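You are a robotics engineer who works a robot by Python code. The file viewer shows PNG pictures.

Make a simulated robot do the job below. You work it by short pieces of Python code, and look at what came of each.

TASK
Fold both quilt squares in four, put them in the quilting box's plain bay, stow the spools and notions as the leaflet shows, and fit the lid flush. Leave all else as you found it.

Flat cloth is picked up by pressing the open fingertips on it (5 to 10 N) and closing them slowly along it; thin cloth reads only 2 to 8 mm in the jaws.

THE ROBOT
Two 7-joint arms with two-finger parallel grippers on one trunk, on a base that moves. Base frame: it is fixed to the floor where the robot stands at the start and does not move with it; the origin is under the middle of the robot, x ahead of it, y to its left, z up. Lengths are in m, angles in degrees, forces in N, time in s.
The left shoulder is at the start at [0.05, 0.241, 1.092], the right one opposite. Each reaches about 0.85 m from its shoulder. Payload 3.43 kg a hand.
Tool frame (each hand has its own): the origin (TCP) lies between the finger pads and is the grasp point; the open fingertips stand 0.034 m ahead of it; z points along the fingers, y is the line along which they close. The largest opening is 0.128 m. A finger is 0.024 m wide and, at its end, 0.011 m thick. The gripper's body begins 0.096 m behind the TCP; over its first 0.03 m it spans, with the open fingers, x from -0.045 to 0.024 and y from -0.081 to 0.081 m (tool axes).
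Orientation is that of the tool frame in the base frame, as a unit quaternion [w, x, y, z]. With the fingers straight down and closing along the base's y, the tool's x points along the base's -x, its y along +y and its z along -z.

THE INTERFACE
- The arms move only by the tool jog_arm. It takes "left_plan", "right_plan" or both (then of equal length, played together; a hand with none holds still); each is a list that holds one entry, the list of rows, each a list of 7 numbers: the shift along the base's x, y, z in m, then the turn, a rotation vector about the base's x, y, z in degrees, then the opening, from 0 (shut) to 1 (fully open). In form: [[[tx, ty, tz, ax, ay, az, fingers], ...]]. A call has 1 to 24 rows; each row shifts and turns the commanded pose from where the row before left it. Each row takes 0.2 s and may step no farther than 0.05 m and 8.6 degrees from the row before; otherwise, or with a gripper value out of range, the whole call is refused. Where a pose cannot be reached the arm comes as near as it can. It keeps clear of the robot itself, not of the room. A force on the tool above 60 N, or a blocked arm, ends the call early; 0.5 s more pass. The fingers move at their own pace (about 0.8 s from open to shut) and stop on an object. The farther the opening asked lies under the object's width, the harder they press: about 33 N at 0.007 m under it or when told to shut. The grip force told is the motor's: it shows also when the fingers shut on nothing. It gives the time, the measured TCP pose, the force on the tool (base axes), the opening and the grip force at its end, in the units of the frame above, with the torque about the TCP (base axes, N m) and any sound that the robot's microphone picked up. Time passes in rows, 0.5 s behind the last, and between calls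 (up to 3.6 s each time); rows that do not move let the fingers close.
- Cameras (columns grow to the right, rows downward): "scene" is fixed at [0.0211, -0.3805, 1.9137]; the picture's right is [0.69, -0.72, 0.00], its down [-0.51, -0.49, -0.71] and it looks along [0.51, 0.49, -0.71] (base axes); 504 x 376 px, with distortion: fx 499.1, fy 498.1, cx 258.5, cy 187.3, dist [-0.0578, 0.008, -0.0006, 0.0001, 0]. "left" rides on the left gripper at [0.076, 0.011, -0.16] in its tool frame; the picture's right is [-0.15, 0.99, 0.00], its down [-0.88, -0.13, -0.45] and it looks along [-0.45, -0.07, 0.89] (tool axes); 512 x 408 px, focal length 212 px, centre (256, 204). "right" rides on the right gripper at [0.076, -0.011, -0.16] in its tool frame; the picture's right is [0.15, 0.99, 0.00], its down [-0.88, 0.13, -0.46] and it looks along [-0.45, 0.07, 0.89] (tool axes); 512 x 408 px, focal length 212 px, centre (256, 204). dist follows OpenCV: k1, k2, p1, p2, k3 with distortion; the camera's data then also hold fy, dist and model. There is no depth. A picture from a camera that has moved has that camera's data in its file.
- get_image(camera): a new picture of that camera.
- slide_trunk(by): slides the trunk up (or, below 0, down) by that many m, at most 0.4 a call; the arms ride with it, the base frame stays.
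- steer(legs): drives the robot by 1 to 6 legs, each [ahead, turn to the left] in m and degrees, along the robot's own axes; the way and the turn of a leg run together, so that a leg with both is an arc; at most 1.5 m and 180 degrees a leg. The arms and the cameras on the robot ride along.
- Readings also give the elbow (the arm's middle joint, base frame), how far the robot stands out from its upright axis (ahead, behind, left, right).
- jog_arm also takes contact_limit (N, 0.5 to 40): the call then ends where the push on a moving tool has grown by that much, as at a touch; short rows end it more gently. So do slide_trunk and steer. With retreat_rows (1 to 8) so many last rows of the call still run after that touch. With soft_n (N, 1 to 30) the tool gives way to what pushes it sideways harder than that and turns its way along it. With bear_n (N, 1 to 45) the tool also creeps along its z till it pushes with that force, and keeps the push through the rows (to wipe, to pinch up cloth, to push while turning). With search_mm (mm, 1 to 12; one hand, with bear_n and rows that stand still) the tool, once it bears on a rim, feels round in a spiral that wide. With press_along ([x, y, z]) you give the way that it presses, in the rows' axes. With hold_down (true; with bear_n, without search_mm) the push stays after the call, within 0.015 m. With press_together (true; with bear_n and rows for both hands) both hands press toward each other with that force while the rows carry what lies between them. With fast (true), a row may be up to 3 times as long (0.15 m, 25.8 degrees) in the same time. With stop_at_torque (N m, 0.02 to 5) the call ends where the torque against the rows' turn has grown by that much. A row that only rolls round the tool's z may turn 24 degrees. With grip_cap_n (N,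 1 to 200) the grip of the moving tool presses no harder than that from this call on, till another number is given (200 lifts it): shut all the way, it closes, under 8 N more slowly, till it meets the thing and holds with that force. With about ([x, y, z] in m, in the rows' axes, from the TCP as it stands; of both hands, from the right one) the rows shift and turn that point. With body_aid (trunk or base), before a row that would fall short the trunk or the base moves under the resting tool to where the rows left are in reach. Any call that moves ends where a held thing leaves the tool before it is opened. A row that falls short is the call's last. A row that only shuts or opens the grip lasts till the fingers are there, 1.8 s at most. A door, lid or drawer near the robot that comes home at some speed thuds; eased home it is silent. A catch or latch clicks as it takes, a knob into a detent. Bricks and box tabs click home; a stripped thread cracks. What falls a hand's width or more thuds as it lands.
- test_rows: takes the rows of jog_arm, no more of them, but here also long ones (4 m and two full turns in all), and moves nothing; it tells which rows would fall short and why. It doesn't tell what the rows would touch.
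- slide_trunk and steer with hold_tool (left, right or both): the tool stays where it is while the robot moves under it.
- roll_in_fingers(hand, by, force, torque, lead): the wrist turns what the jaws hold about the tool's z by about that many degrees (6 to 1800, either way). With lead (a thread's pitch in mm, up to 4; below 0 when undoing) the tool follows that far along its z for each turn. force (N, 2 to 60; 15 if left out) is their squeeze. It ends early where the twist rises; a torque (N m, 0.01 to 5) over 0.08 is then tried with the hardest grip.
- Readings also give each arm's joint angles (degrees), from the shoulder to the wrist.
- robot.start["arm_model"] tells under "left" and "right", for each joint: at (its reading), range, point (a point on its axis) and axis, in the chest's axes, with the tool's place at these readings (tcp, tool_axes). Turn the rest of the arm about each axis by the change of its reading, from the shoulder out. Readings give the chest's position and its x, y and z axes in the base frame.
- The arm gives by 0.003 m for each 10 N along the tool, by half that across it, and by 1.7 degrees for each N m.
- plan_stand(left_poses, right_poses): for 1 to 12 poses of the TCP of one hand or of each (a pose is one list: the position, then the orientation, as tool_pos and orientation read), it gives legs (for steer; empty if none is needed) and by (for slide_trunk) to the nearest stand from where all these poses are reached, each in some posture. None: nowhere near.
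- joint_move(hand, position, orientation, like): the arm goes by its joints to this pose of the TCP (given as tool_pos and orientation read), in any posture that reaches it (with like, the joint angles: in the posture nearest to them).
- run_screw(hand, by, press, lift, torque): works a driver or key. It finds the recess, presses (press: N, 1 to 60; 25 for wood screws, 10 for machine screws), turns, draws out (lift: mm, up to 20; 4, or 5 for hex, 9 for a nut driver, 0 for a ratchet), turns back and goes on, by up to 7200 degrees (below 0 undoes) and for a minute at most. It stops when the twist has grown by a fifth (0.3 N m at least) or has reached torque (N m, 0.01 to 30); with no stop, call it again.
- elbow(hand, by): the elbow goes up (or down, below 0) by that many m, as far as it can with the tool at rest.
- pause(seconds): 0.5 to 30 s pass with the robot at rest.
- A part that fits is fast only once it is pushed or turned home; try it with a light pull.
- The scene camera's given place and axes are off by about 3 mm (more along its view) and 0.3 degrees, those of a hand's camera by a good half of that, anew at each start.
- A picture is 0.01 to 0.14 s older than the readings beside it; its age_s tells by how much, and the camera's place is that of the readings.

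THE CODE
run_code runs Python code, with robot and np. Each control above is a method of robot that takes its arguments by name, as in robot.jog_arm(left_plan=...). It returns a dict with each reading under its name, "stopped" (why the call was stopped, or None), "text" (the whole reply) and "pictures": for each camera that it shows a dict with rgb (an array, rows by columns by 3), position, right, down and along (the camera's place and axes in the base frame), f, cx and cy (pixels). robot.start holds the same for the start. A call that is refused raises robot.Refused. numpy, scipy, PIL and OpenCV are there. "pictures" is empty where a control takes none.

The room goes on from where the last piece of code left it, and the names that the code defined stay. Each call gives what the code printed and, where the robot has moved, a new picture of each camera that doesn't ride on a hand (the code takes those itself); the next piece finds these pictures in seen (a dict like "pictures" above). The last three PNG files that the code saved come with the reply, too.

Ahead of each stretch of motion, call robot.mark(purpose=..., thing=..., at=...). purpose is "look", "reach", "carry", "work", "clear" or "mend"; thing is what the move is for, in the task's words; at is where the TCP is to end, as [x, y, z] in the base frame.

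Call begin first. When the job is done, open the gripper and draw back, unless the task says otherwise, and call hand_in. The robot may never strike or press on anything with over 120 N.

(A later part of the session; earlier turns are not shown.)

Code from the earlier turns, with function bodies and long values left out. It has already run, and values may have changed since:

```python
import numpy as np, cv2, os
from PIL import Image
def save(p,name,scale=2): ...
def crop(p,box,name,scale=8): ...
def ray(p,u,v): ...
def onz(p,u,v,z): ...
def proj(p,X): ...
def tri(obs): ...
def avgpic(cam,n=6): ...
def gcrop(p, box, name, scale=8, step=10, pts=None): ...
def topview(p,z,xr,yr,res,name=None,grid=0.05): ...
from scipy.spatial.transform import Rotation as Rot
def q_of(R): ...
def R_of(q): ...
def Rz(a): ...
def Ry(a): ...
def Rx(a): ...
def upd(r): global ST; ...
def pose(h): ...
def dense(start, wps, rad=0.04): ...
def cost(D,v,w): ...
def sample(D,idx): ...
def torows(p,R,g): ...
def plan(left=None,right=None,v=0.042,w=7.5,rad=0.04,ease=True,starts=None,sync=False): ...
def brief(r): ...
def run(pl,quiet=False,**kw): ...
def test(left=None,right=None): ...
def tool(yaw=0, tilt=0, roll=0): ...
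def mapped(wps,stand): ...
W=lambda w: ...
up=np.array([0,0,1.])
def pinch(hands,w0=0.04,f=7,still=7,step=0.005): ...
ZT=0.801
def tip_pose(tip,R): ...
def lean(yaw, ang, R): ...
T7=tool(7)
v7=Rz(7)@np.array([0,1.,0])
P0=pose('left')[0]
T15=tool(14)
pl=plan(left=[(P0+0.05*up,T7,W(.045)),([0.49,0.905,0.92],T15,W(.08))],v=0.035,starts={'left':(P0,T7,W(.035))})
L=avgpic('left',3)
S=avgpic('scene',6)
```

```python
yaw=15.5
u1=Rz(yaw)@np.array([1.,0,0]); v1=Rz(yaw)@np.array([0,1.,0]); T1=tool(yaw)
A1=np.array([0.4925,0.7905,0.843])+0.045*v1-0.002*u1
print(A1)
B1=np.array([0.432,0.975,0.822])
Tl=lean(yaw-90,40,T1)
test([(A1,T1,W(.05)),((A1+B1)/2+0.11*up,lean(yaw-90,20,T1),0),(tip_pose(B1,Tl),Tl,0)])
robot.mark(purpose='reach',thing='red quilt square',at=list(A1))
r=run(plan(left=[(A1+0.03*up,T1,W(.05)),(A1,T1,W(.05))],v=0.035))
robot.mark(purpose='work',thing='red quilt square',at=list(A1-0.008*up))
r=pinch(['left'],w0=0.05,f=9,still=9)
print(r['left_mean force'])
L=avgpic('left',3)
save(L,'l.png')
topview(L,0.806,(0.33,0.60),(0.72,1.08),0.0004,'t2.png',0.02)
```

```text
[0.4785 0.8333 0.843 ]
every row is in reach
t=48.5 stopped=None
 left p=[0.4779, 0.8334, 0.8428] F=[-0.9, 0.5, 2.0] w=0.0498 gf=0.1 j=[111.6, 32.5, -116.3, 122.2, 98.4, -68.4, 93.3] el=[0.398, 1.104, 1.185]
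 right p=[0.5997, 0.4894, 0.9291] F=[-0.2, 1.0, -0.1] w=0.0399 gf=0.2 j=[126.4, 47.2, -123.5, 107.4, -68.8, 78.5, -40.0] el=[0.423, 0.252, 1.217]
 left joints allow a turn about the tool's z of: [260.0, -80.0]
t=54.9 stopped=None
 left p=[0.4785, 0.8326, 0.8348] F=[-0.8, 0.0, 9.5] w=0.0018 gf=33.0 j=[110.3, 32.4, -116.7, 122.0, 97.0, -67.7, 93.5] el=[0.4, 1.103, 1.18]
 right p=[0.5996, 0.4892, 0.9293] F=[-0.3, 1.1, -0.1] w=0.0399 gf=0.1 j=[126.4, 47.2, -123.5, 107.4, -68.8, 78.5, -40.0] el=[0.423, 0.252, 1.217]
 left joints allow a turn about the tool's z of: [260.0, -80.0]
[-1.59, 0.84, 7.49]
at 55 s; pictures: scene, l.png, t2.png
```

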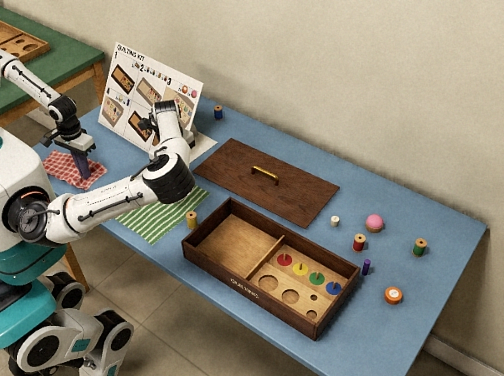

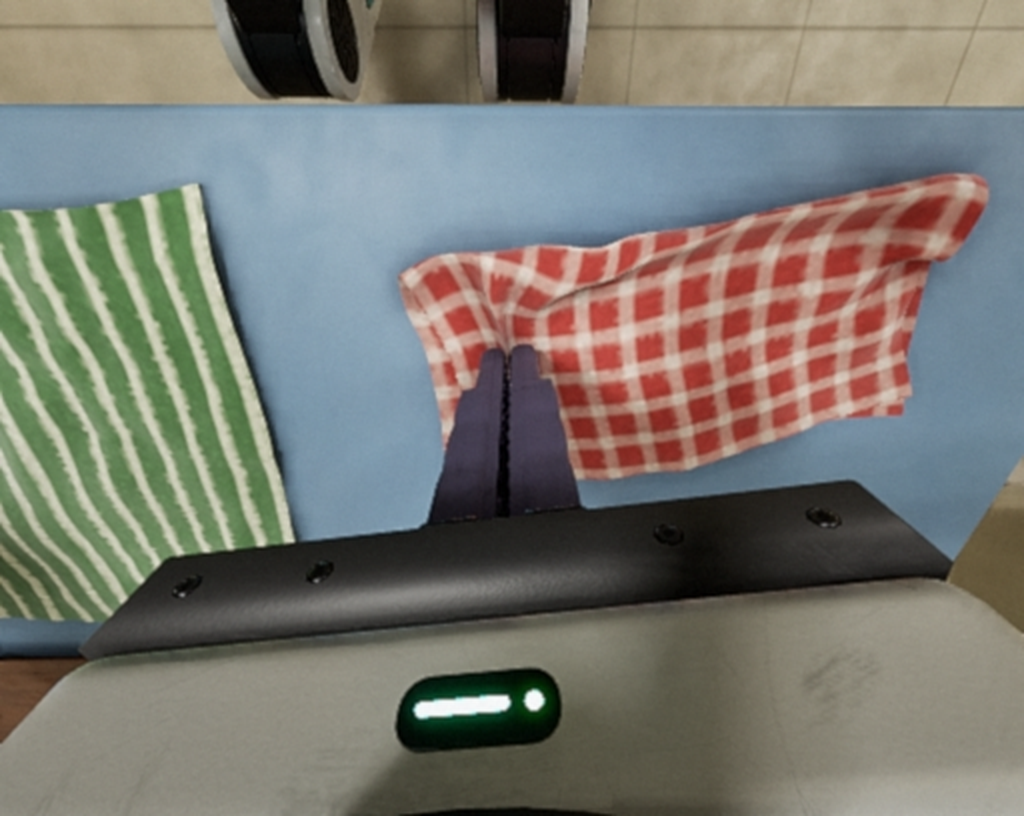

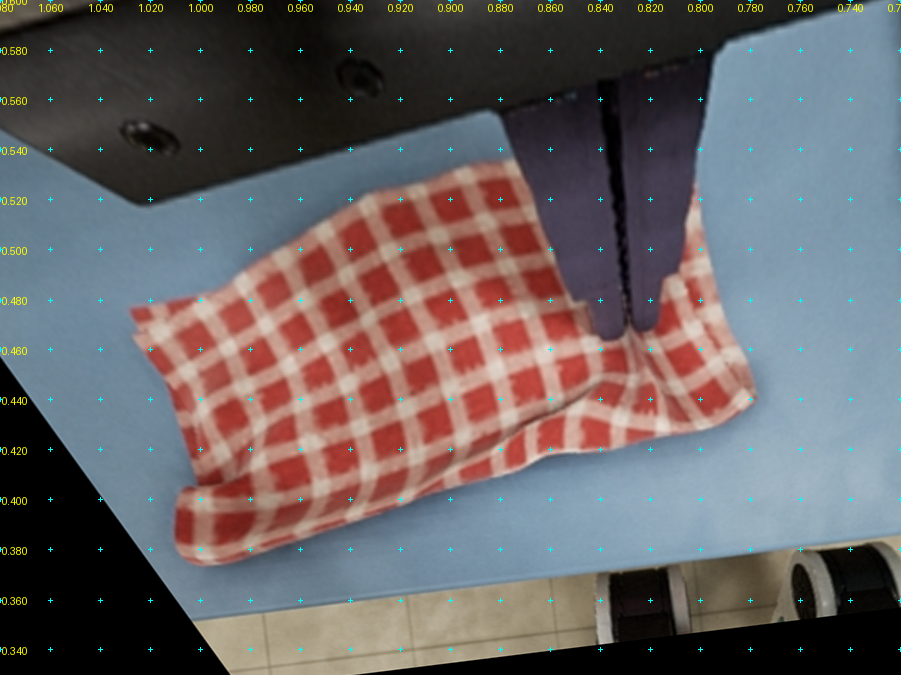

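```python
P0=pose('left')[0]; t0=P0-0.034*up
Ta=lean(yaw-90,6,T1)
r=run(plan(left=[(P0+0.03*up+0.004*v1,T1,0),(tip_pose(t0+0.062*up+0.025*v1,Ta),Ta,0)],v=0.02))
L=avgpic('left',3);S=avgpic('scene',6)
save(L,'l.png')
crop(S,(30,120,130,200),'s.png',12)
```

```text
t=56.4 stopped=None
 left p=[0.4698, 0.8608, 0.8936] F=[-1.5, -0.5, 0.7] w=0.0018 gf=32.9 j=[116.3, 45.0, -111.7, 127.0, 103.9, -71.7, 85.9] el=[0.348, 1.153, 1.19]
 right p=[0.5998, 0.4893, 0.9292] F=[-0.4, 0.5, 0.7] w=0.0399 gf=0.0 j=[126.4, 47.2, -123.5, 107.4, -68.8, 78.5, -40.1] el=[0.423, 0.252, 1.217]
 left joints allow a turn about the tool's z of: [260.0, -100.0]
at 56 s; pictures: scene, l.png, s.png
```

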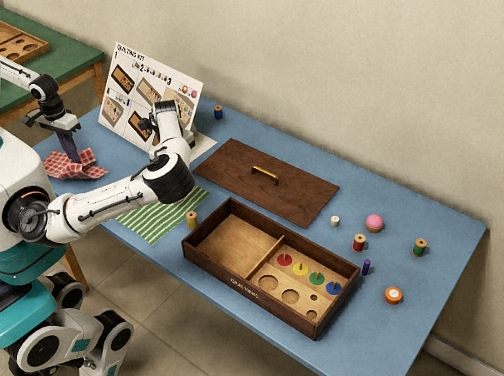

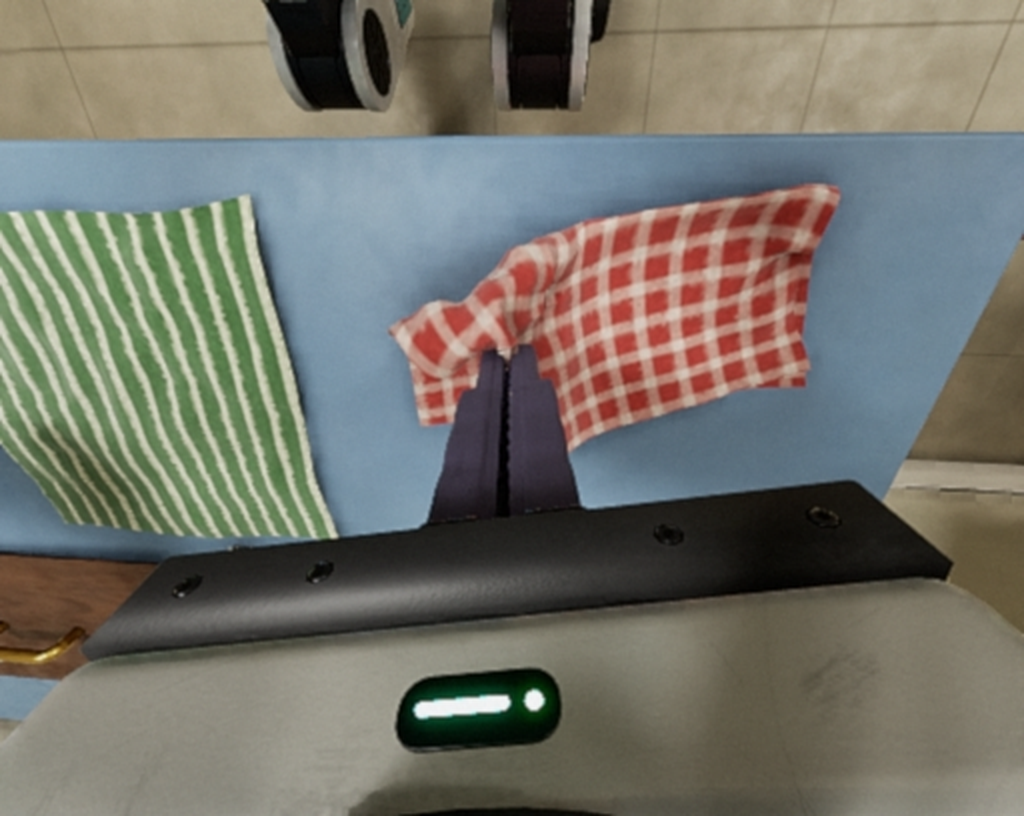

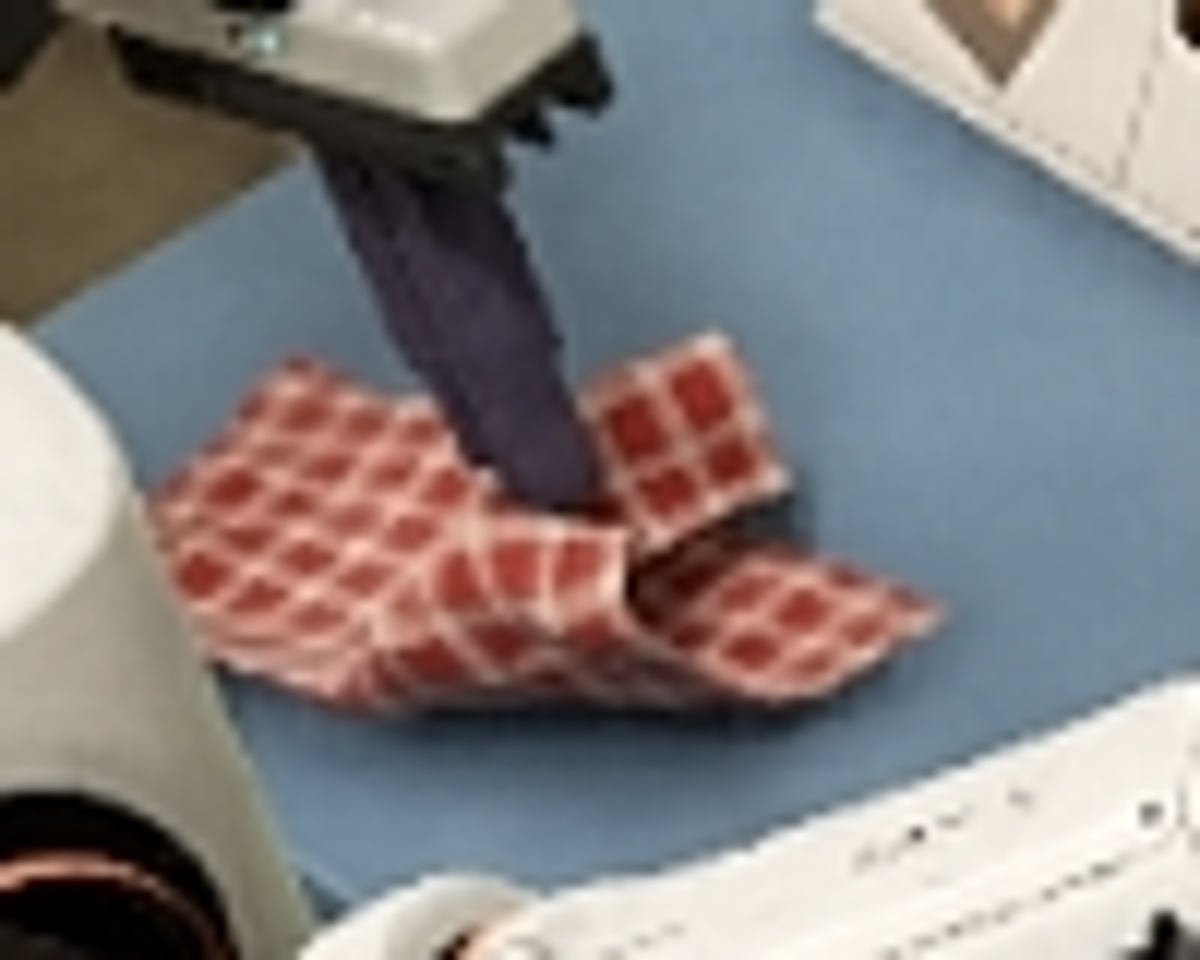

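```python
topview(L,0.803,(0.33,0.60),(0.72,1.08),0.0004,'t2.png',0.02)
crop(L,(180,100,330,250),'l2.png',7)
topview(S,0.803,(0.33,0.60),(0.72,1.08),0.0004,'t3.png',0.02)
```

```text
at 56 s; pictures: t2.png, l2.png, t3.png
```

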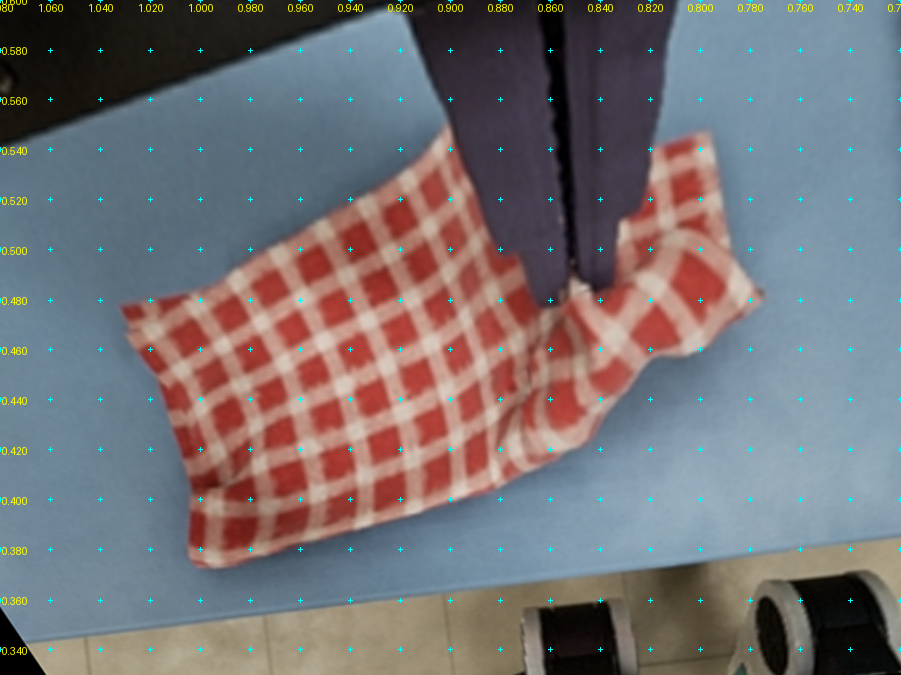

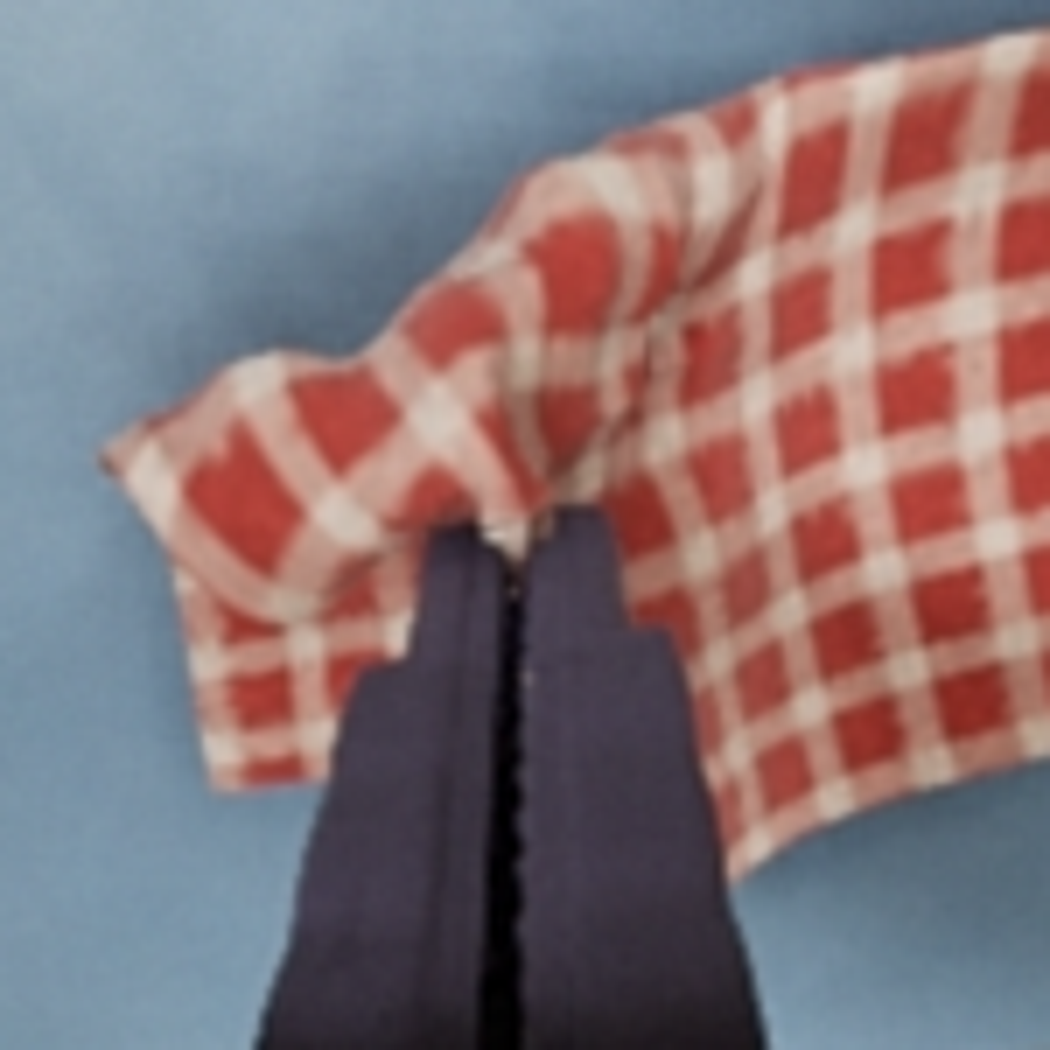

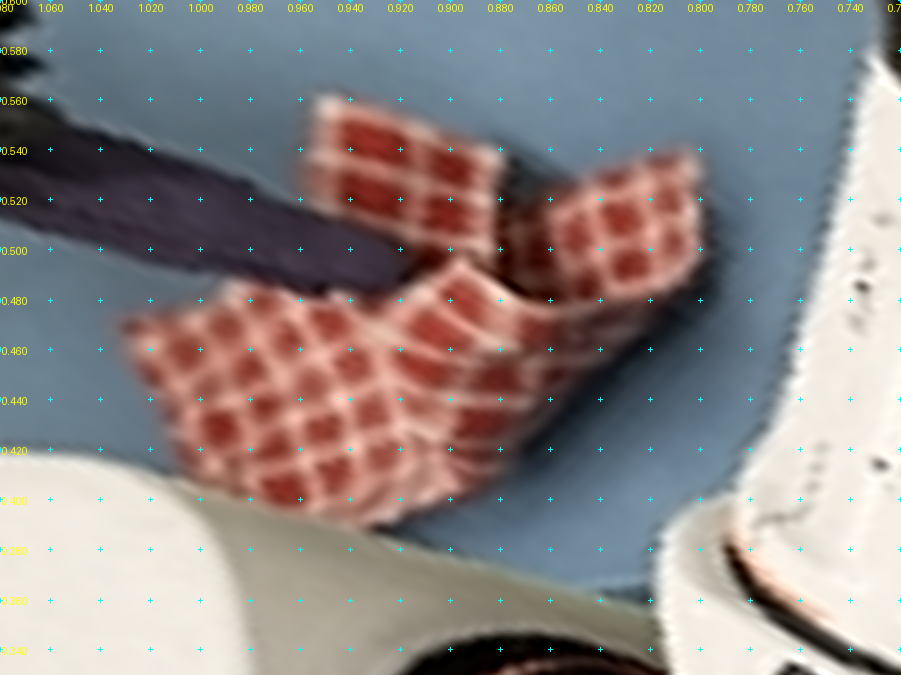

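```python
robot.mark(purpose='mend',thing='red quilt square',at=[0.483,0.81,0.836])
Pd=P0+0.008*up+0.002*v1
r=run(plan(left=[(P0+0.03*up+0.004*v1,T1,0),(Pd,T1,0)],v=0.02),quiet=True)
E=np.array([0.490,0.787,0.0])
T1b=Rot.from_rotvec(np.radians(1.0)*u1).as_matrix()@T1
A2=E+0.021*v1+0.856*up-0.002*u1
pl=plan(left=[(Pd+0.022*up,T1,W(.04)),(A2+0.004*up,T1b,W(.062)),(A2,T1b,W(.062))],v=0.02,starts={'left':(Pd,T1,W(.03))})
r=run({'left':[[0,0,0,0,0,0,W(.015)],[0,0,0,0,0,0,W(.03)]]+pl['left']})
L=avgpic('left',3);S=avgpic('scene',6)
save(L,'l.png')
def marks(p,pts,name,z,xr,yr,res,grid=0.02):
    from PIL import ImageDraw
    topview(p,z,xr,yr,res,name,grid); I=Image.open(name); d=ImageDraw.Draw(I)
    for poly in pts:
        q=[((yr[1]-P[1])/res,(xr[1]-P[0])/res) for P in poly]
        d.line(q+q[:1],fill=(0,255,0))
    I.save(name)
def feet(P,R,w):
    out=[]
    for s in (1,-1):
        out.append([P+R@np.array([a,s*b,0.034]) for a,b in ((-.012,w/2),(.012,w/2),(.012,w/2+.011),(-.012,w/2+.011))])
    return out
marks(L,feet(*pose('left'),0.062),'t2.png',0.804,(0.33,0.60),(0.72,1.08),0.0004)
crop(S,(30,120,130,200),'s.png',12)
```

```text
t=60.5 stopped=None
 left p=[0.4823, 0.8069, 0.8557] F=[-0.6, 1.4, 2.0] w=0.0618 gf=0.0 j=[111.2, 27.2, -112.8, 119.0, 101.1, -70.9, 95.4] el=[0.413, 1.079, 1.19]
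 right p=[0.5998, 0.4895, 0.9292] F=[1.0, -0.3, 0.2] w=0.0399 gf=0.1 j=[126.4, 47.2, -123.5, 107.4, -68.8, 78.5, -40.0] el=[0.423, 0.252, 1.217]
 left joints allow a turn about the tool's z of: [260.0, -100.0]
at 60 s; pictures: scene, l.png, t2.png, s.png
```

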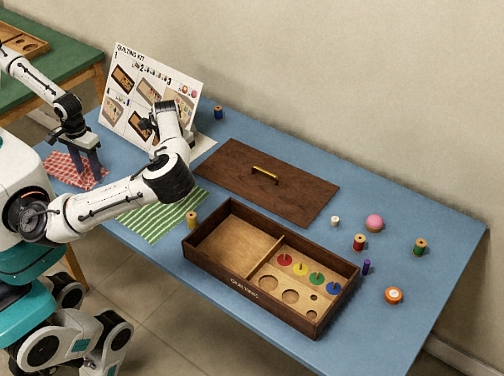

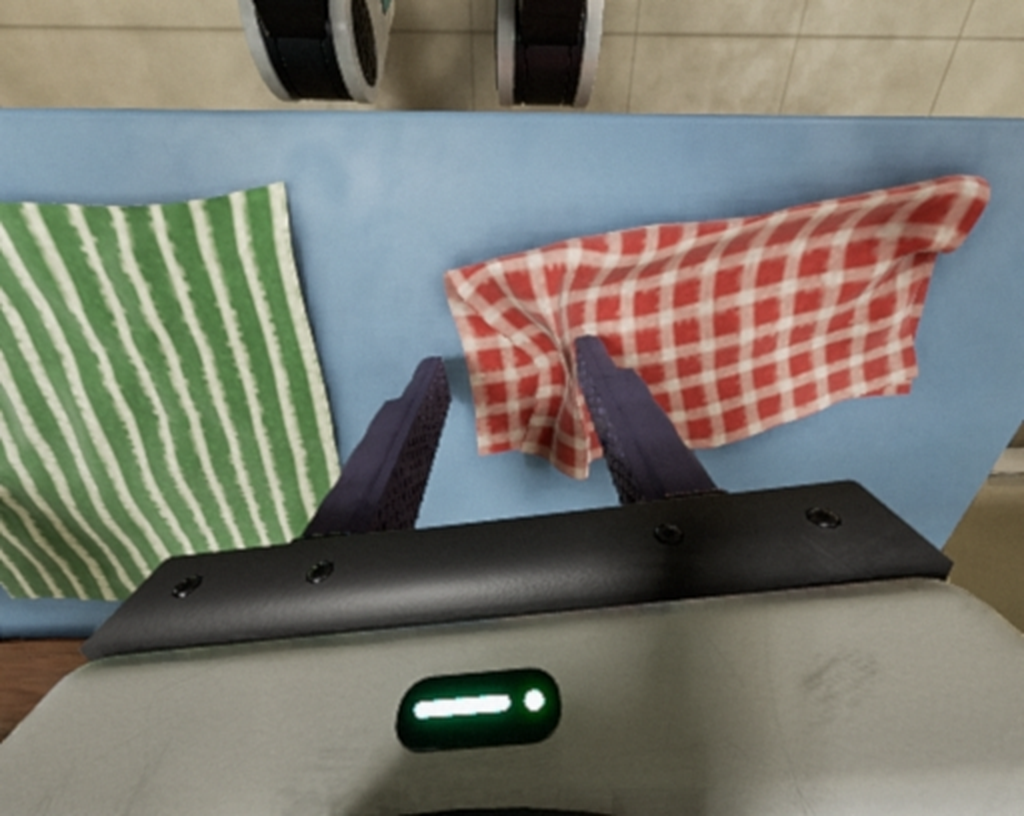

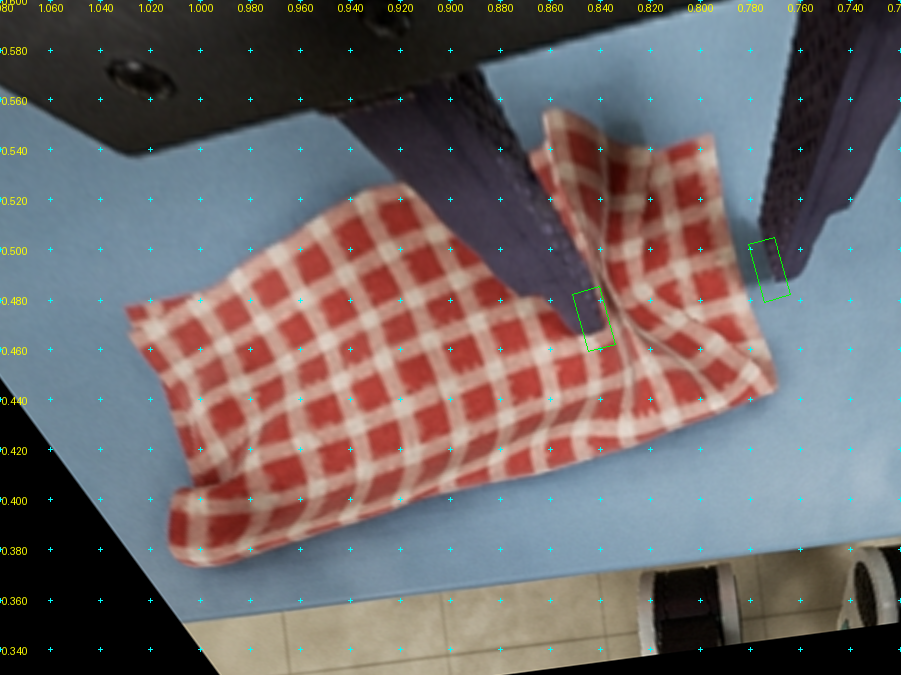

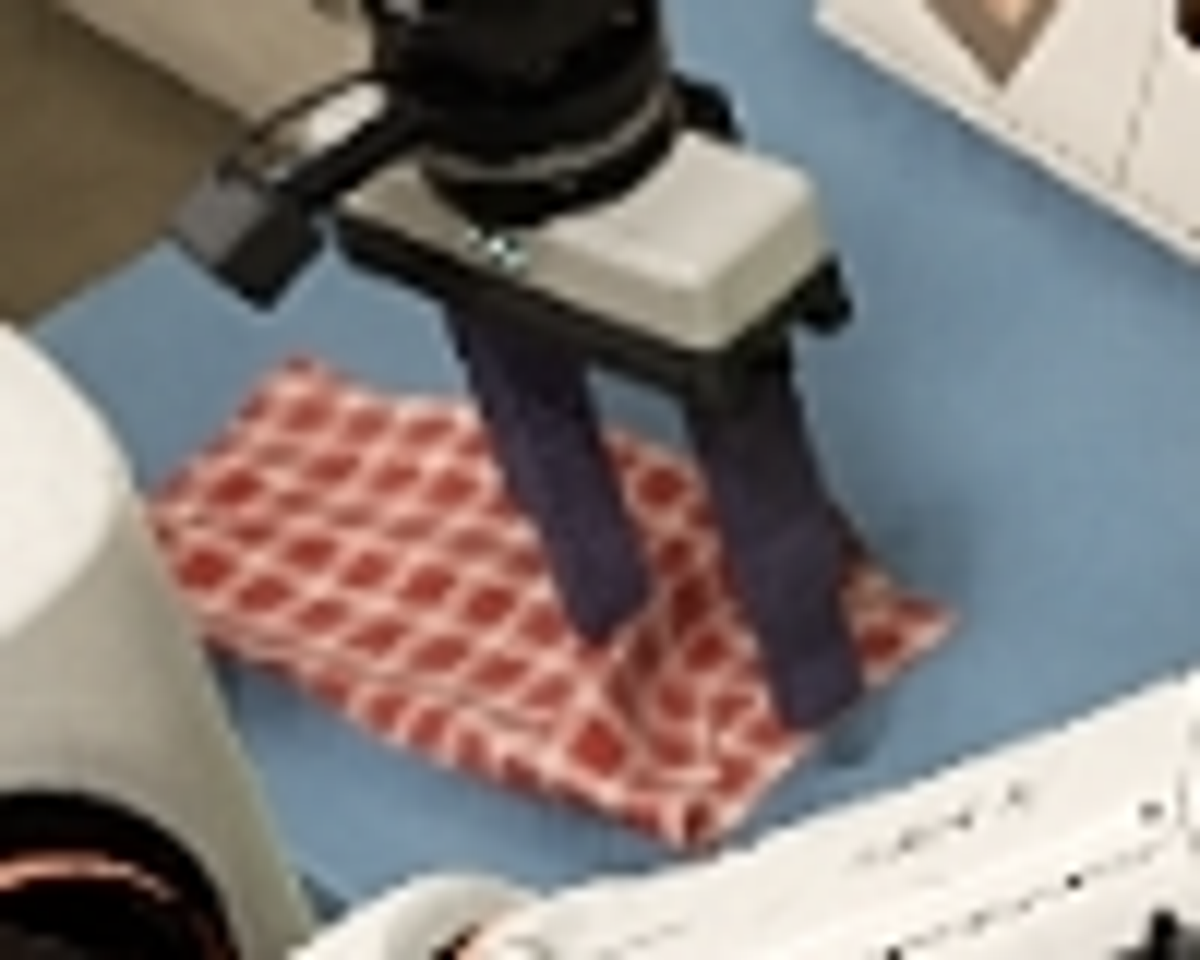

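```python
A3=E+0.030*v1+0.843*up-0.002*u1
robot.mark(purpose='work',thing='red quilt square',at=list(A3-0.008*up))
r=run(plan(left=[(A3+0.012*up,T1b,W(.07)),(A3,T1b,W(.07))],v=0.015),quiet=True)
r=run({'left':[[0,0,0,0,0,0,W(.07)]]*8},bear_n=14,hold_down=True)
r=pinch(['left'],w0=0.07,f=14,still=1)
print(r['left_mean force'])
L=avgpic('left',3)
crop(L,(180,100,330,250),'l2.png',7)
topview(L,0.804,(0.33,0.60),(0.72,1.08),0.0004,'t2.png',0.02);
```

```text
t=63.5 stopped=None
 left p=[0.4804, 0.8152, 0.8339] F=[-2.9, 3.3, 13.3] w=0.0696 gf=0.1 j=[108.8, 28.0, -114.8, 119.4, 97.7, -69.5, 95.6] el=[0.415, 1.084, 1.177]
 right p=[0.5992, 0.4894, 0.9292] F=[1.1, 0.4, 0.0] w=0.0399 gf=0.2 j=[126.3, 47.2, -123.5, 107.4, -68.8, 78.5, -40.0] el=[0.423, 0.252, 1.217]
 left joints allow a turn about the tool's z of: [260.0, -90.0]
t=70.0 stopped=None
 left p=[0.4811, 0.8153, 0.8344] F=[-3.8, 0.4, 14.9] w=0.0036 gf=18.3 j=[108.6, 28.0, -114.5, 119.1, 97.9, -70.0, 95.1] el=[0.415, 1.084, 1.176]
 right p=[0.5993, 0.4893, 0.9295] F=[0.3, -0.2, 0.1] w=0.0399 gf=0.1 j=[126.4, 47.2, -123.5, 107.4, -68.8, 78.5, -40.0] el=[0.423, 0.252, 1.217]
 left joints allow a turn about the tool's z of: [260.0, -90.0]
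[-1.67, 1.32, 14.19]
at 70 s; pictures: scene, l2.png, t2.png
```

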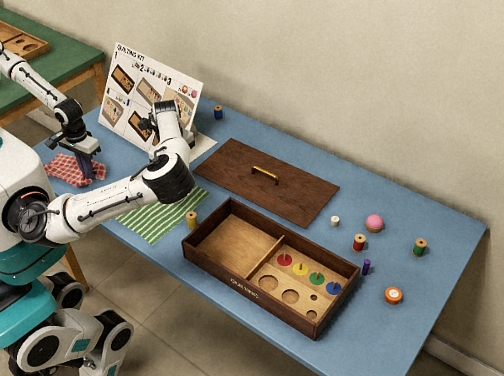

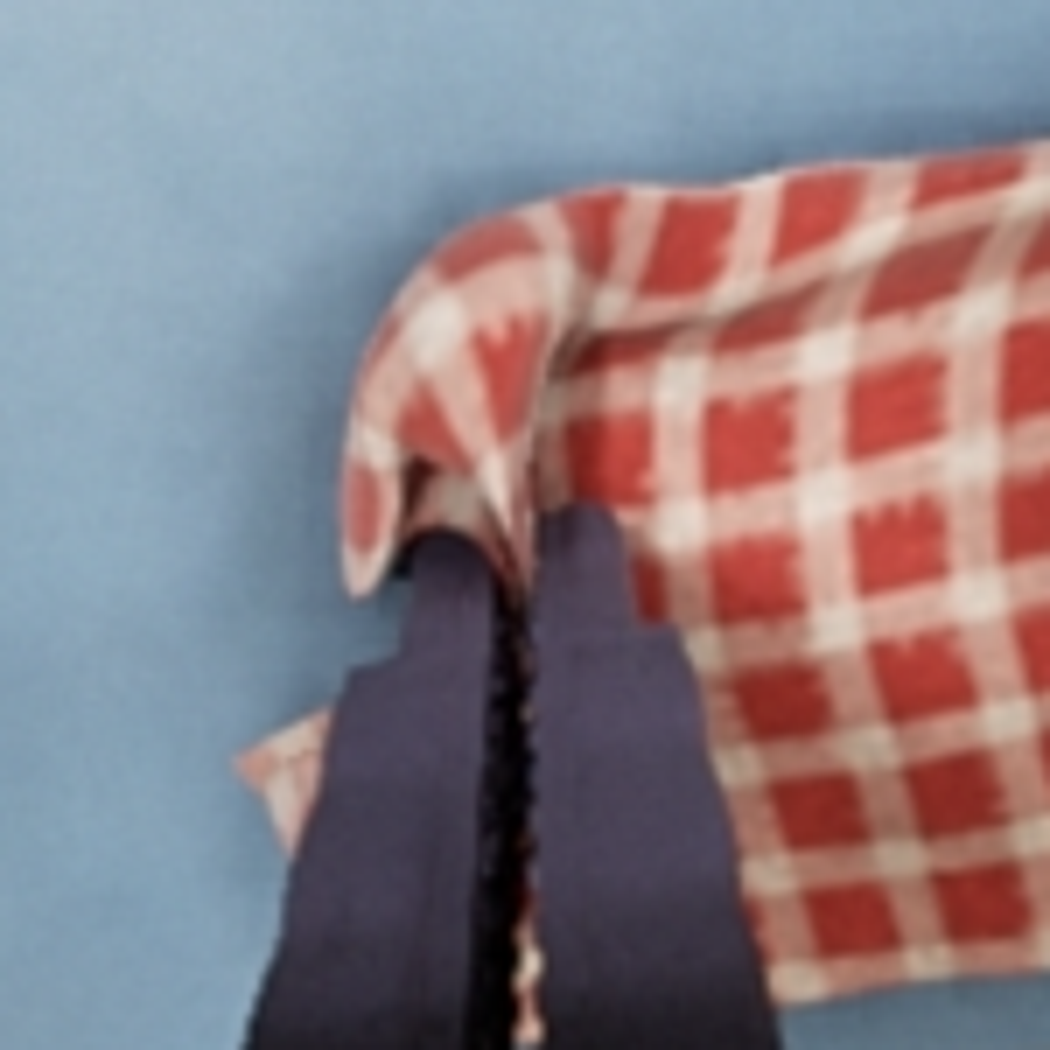

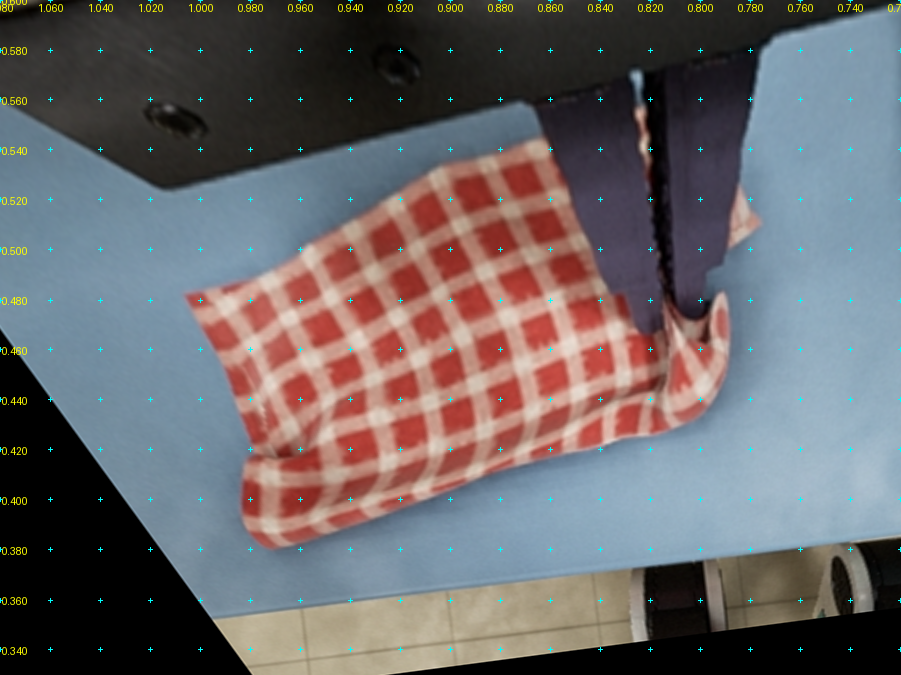

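```python
P0=pose('left')[0]; t0=P0-0.034*up
Ta=lean(yaw-90,12,T1)
robot.mark(purpose='work',thing='red quilt square',at=[0.44,0.97,0.85])
r=run(plan(left=[(P0+0.03*up+0.004*v1,T1,0),(tip_pose(t0+0.07*up+0.04*v1,Ta),Ta,0)],v=0.02))
L=avgpic('left',3);S=avgpic('scene',6)
save(L,'l.png')
crop(S,(30,120,130,200),'s.png',12)
```

```text
t=71.5 stopped=None
 left p=[0.4677, 0.8612, 0.8982] F=[-0.5, -0.1, 0.9] w=0.0033 gf=32.9 j=[114.0, 51.9, -109.0, 129.8, 102.6, -68.9, 83.4] el=[0.325, 1.177, 1.172]
 right p=[0.5997, 0.4894, 0.9293] F=[0.3, 0.9, 0.5] w=0.0399 gf=0.1 j=[126.4, 47.2, -123.5, 107.4, -68.7, 78.5, -40.1] el=[0.423, 0.252, 1.217]
 left joints allow a turn about the tool's z of: [250.0, -90.0]
at 72 s; pictures: scene, l.png, s.png
```

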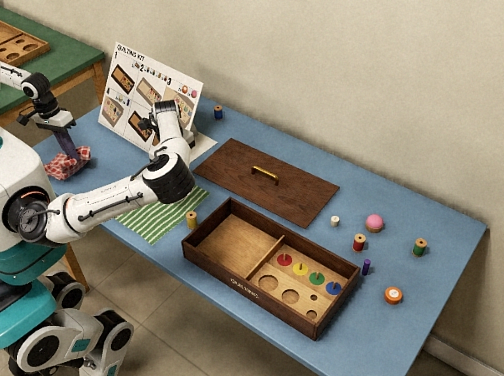

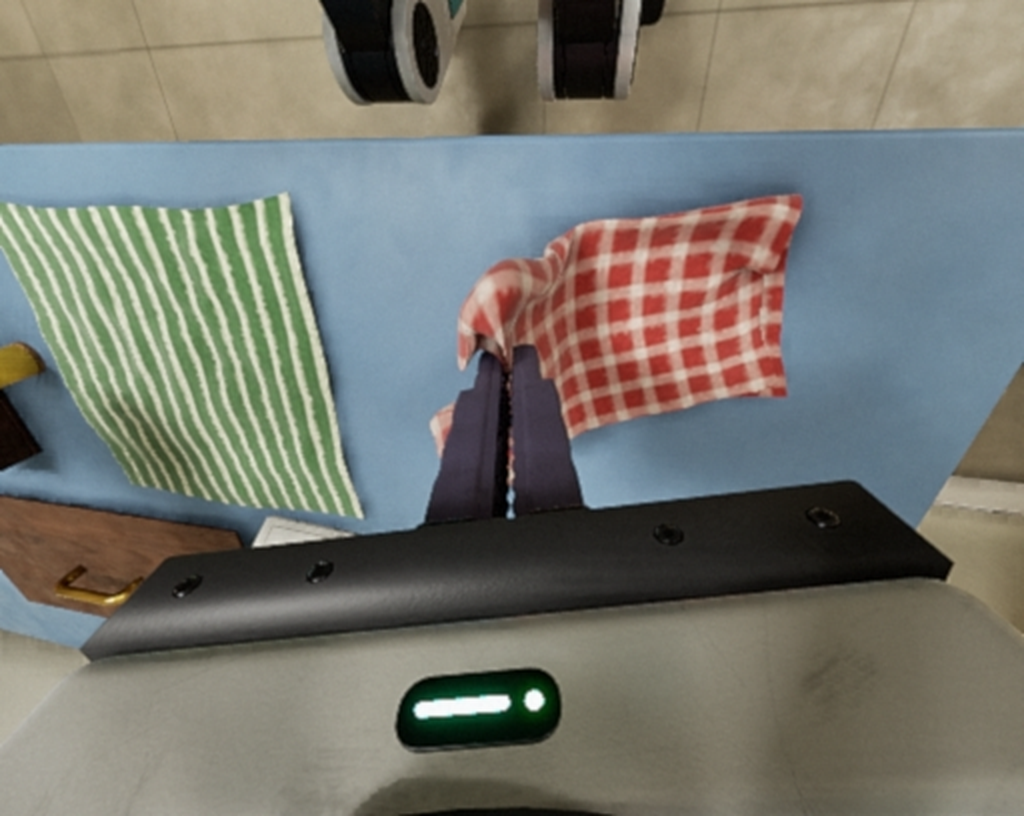

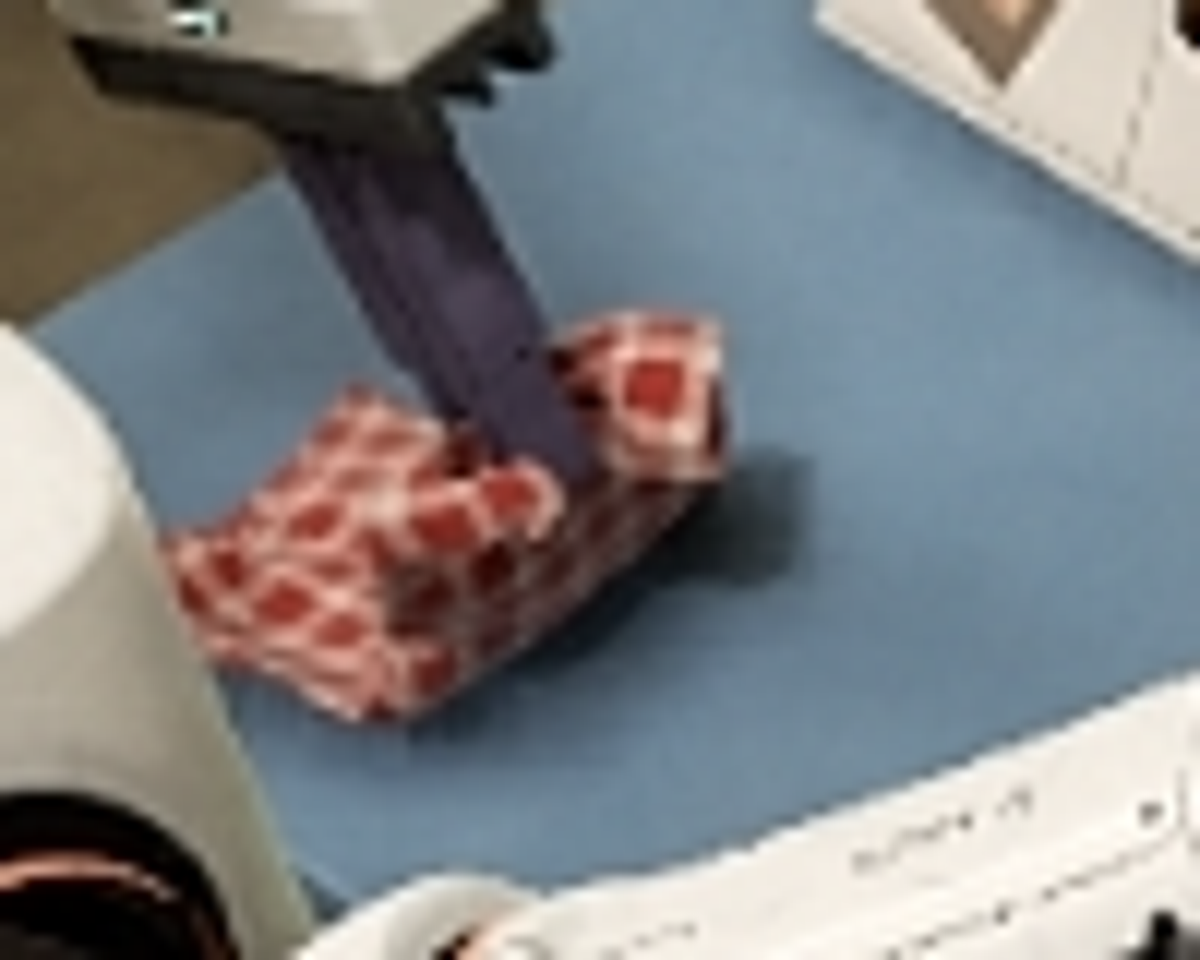

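```python
print(onz(L,393.5,198,0.804),onz(L,400,97,0.81))
LE=(onz(L,393.5,198,0.804)+onz(L,400,97,0.81))/2; LE[2]=0
def tp(s,h,a,Rb=T1,hd=yaw-90,base=None):
    R=lean(hd,a,Rb); return (tip_pose((LE if base is None else base)-s*v1+(ZT+h)*up+0.004*u1,R),R,0)
wp=[tp(0.10,0.072,30),tp(0.062,0.045,45),tp(0.05,0.025,50)]
test(wp)
r=run(plan(left=wp,v=0.018,w=5))
L=avgpic('left',3);S=avgpic('scene',6)
save(L,'l.png')
crop(S,(30,120,130,200),'s.png',12)
```

```text
[0.482  1.0082 0.804 ] [0.3806 0.9688 0.81  ]
every row is in reach
t=73.9 stopped=None
 left p=[0.4417, 0.9664, 0.8473] F=[-1.5, -0.5, 2.1] w=0.0033 gf=33.1 j=[97.4, 94.6, -116.4, 122.0, 129.8, -51.0, 13.4] el=[0.121, 1.233, 1.084]
 right p=[0.5998, 0.4894, 0.9292] F=[0.7, 0.8, 0.8] w=0.0399 gf=0.1 j=[126.4, 47.2, -123.5, 107.4, -68.8, 78.5, -40.0] el=[0.423, 0.252, 1.217]
 left joints allow a turn about the tool's z of: [190.0, -160.0]
at 74 s; pictures: scene, l.png, s.png
```

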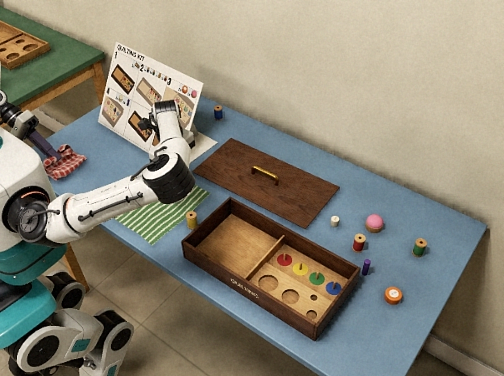

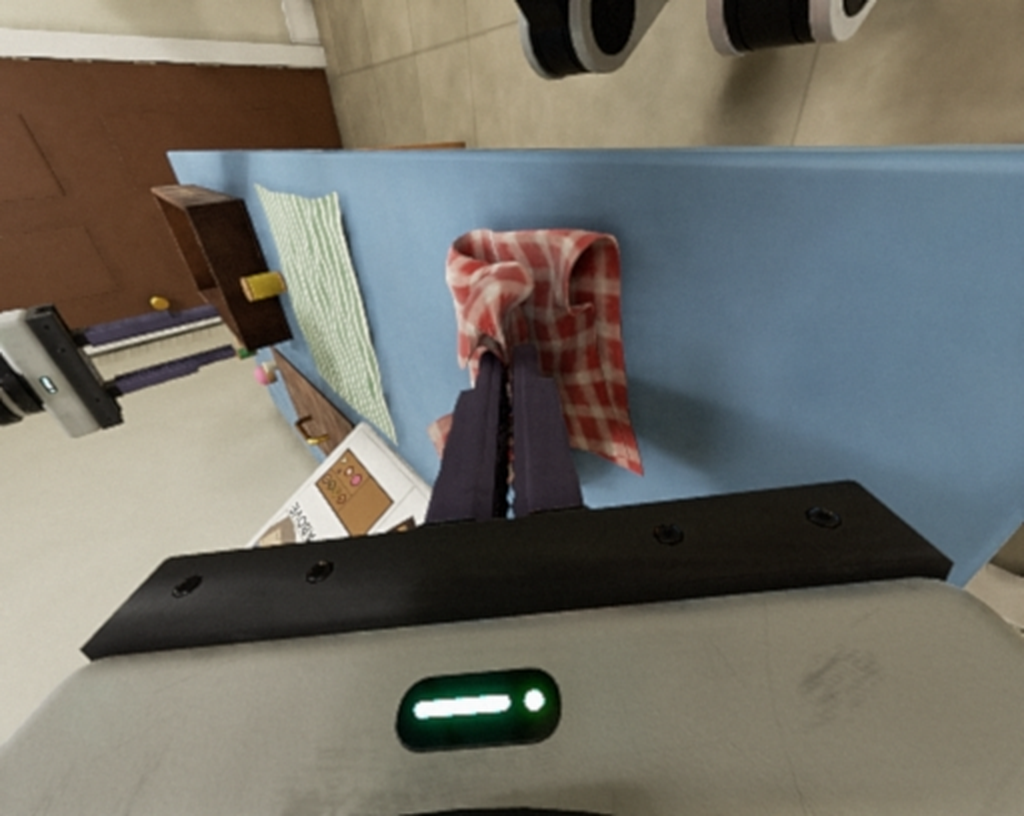

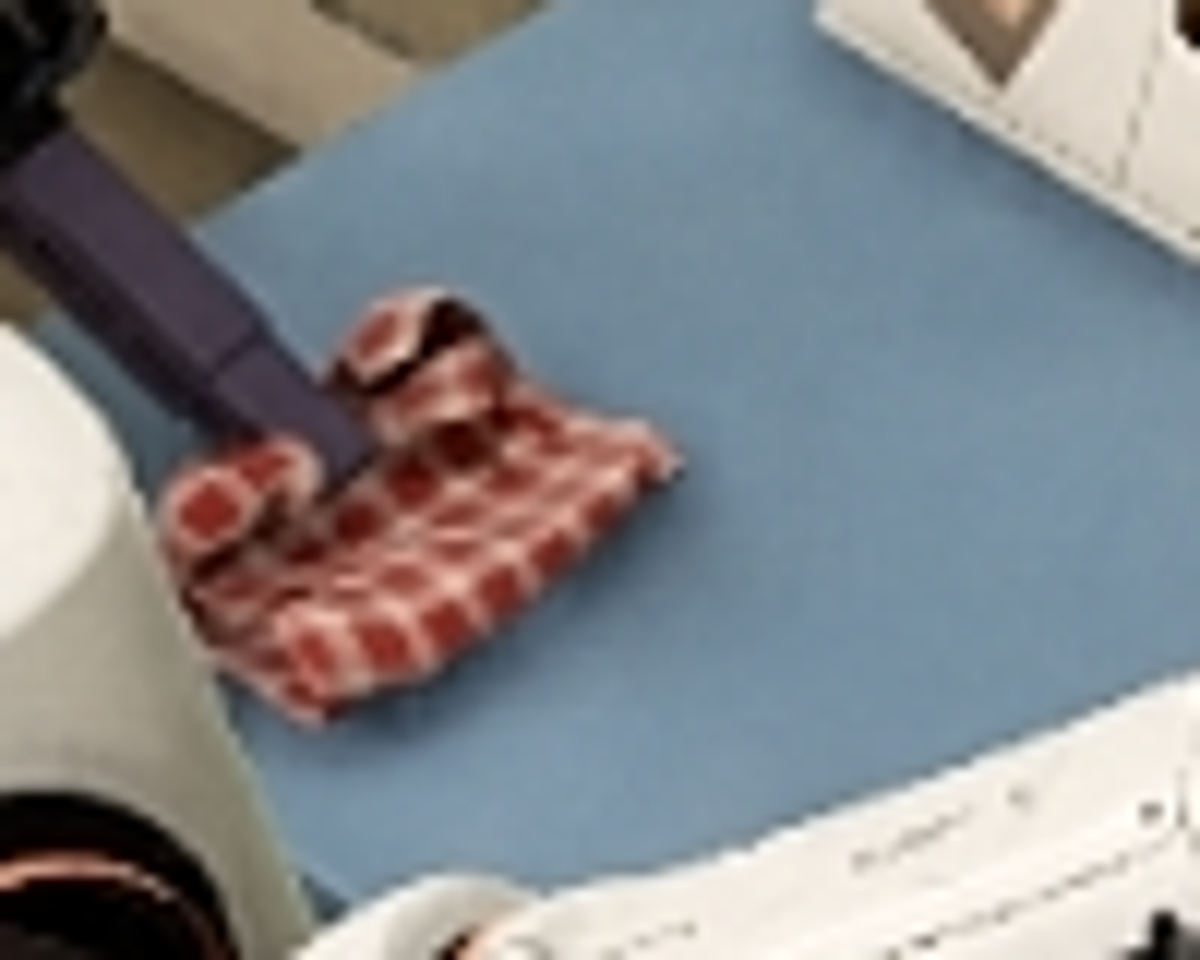

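```python
P1,R1_=pose('left')
robot.mark(purpose='clear',thing='red quilt square',at=[0.47,0.97,0.93])
pl=plan(left=[(P1+0.06*v1+0.002*up,R1_,W(.02)),(P1+0.085*v1+0.05*up+0.02*u1,lean(yaw-90,30,T1),W(.04)),([0.50,0.96,0.95],tool(5),W(.04))],v=0.024,w=7.5,starts={'left':(P1,R1_,W(.02))},rad=0.02)
r=run({'left':[[0,0,0,0,0,0,W(.011)],[0,0,0,0,0,0,W(.02)]]+pl['left']})
L=avgpic('left',3);S=avgpic('scene',6)
save(L,'l.png')
topview(L,0.812,(0.33,0.60),(0.80,1.08),0.0003,'t2.png',0.02);
crop(S,(30,120,130,200),'s.png',12)
```

```text
t=82.6 stopped=None
 left p=[0.5001, 0.9595, 0.9505] F=[-2.2, 1.5, 1.0] w=0.0405 gf=0.0 j=[114.0, 55.9, -100.5, 116.6, 106.3, -92.8, 58.4] el=[0.308, 1.189, 1.167]
 right p=[0.5998, 0.4895, 0.9293] F=[-1.0, 0.5, 0.8] w=0.0399 gf=0.1 j=[126.4, 47.1, -123.5, 107.4, -68.7, 78.6, -40.1] el=[0.423, 0.252, 1.217]
 left joints allow a turn about the tool's z of: [230.0, -110.0]
at 83 s; pictures: scene, l.png, t2.png, s.png
```

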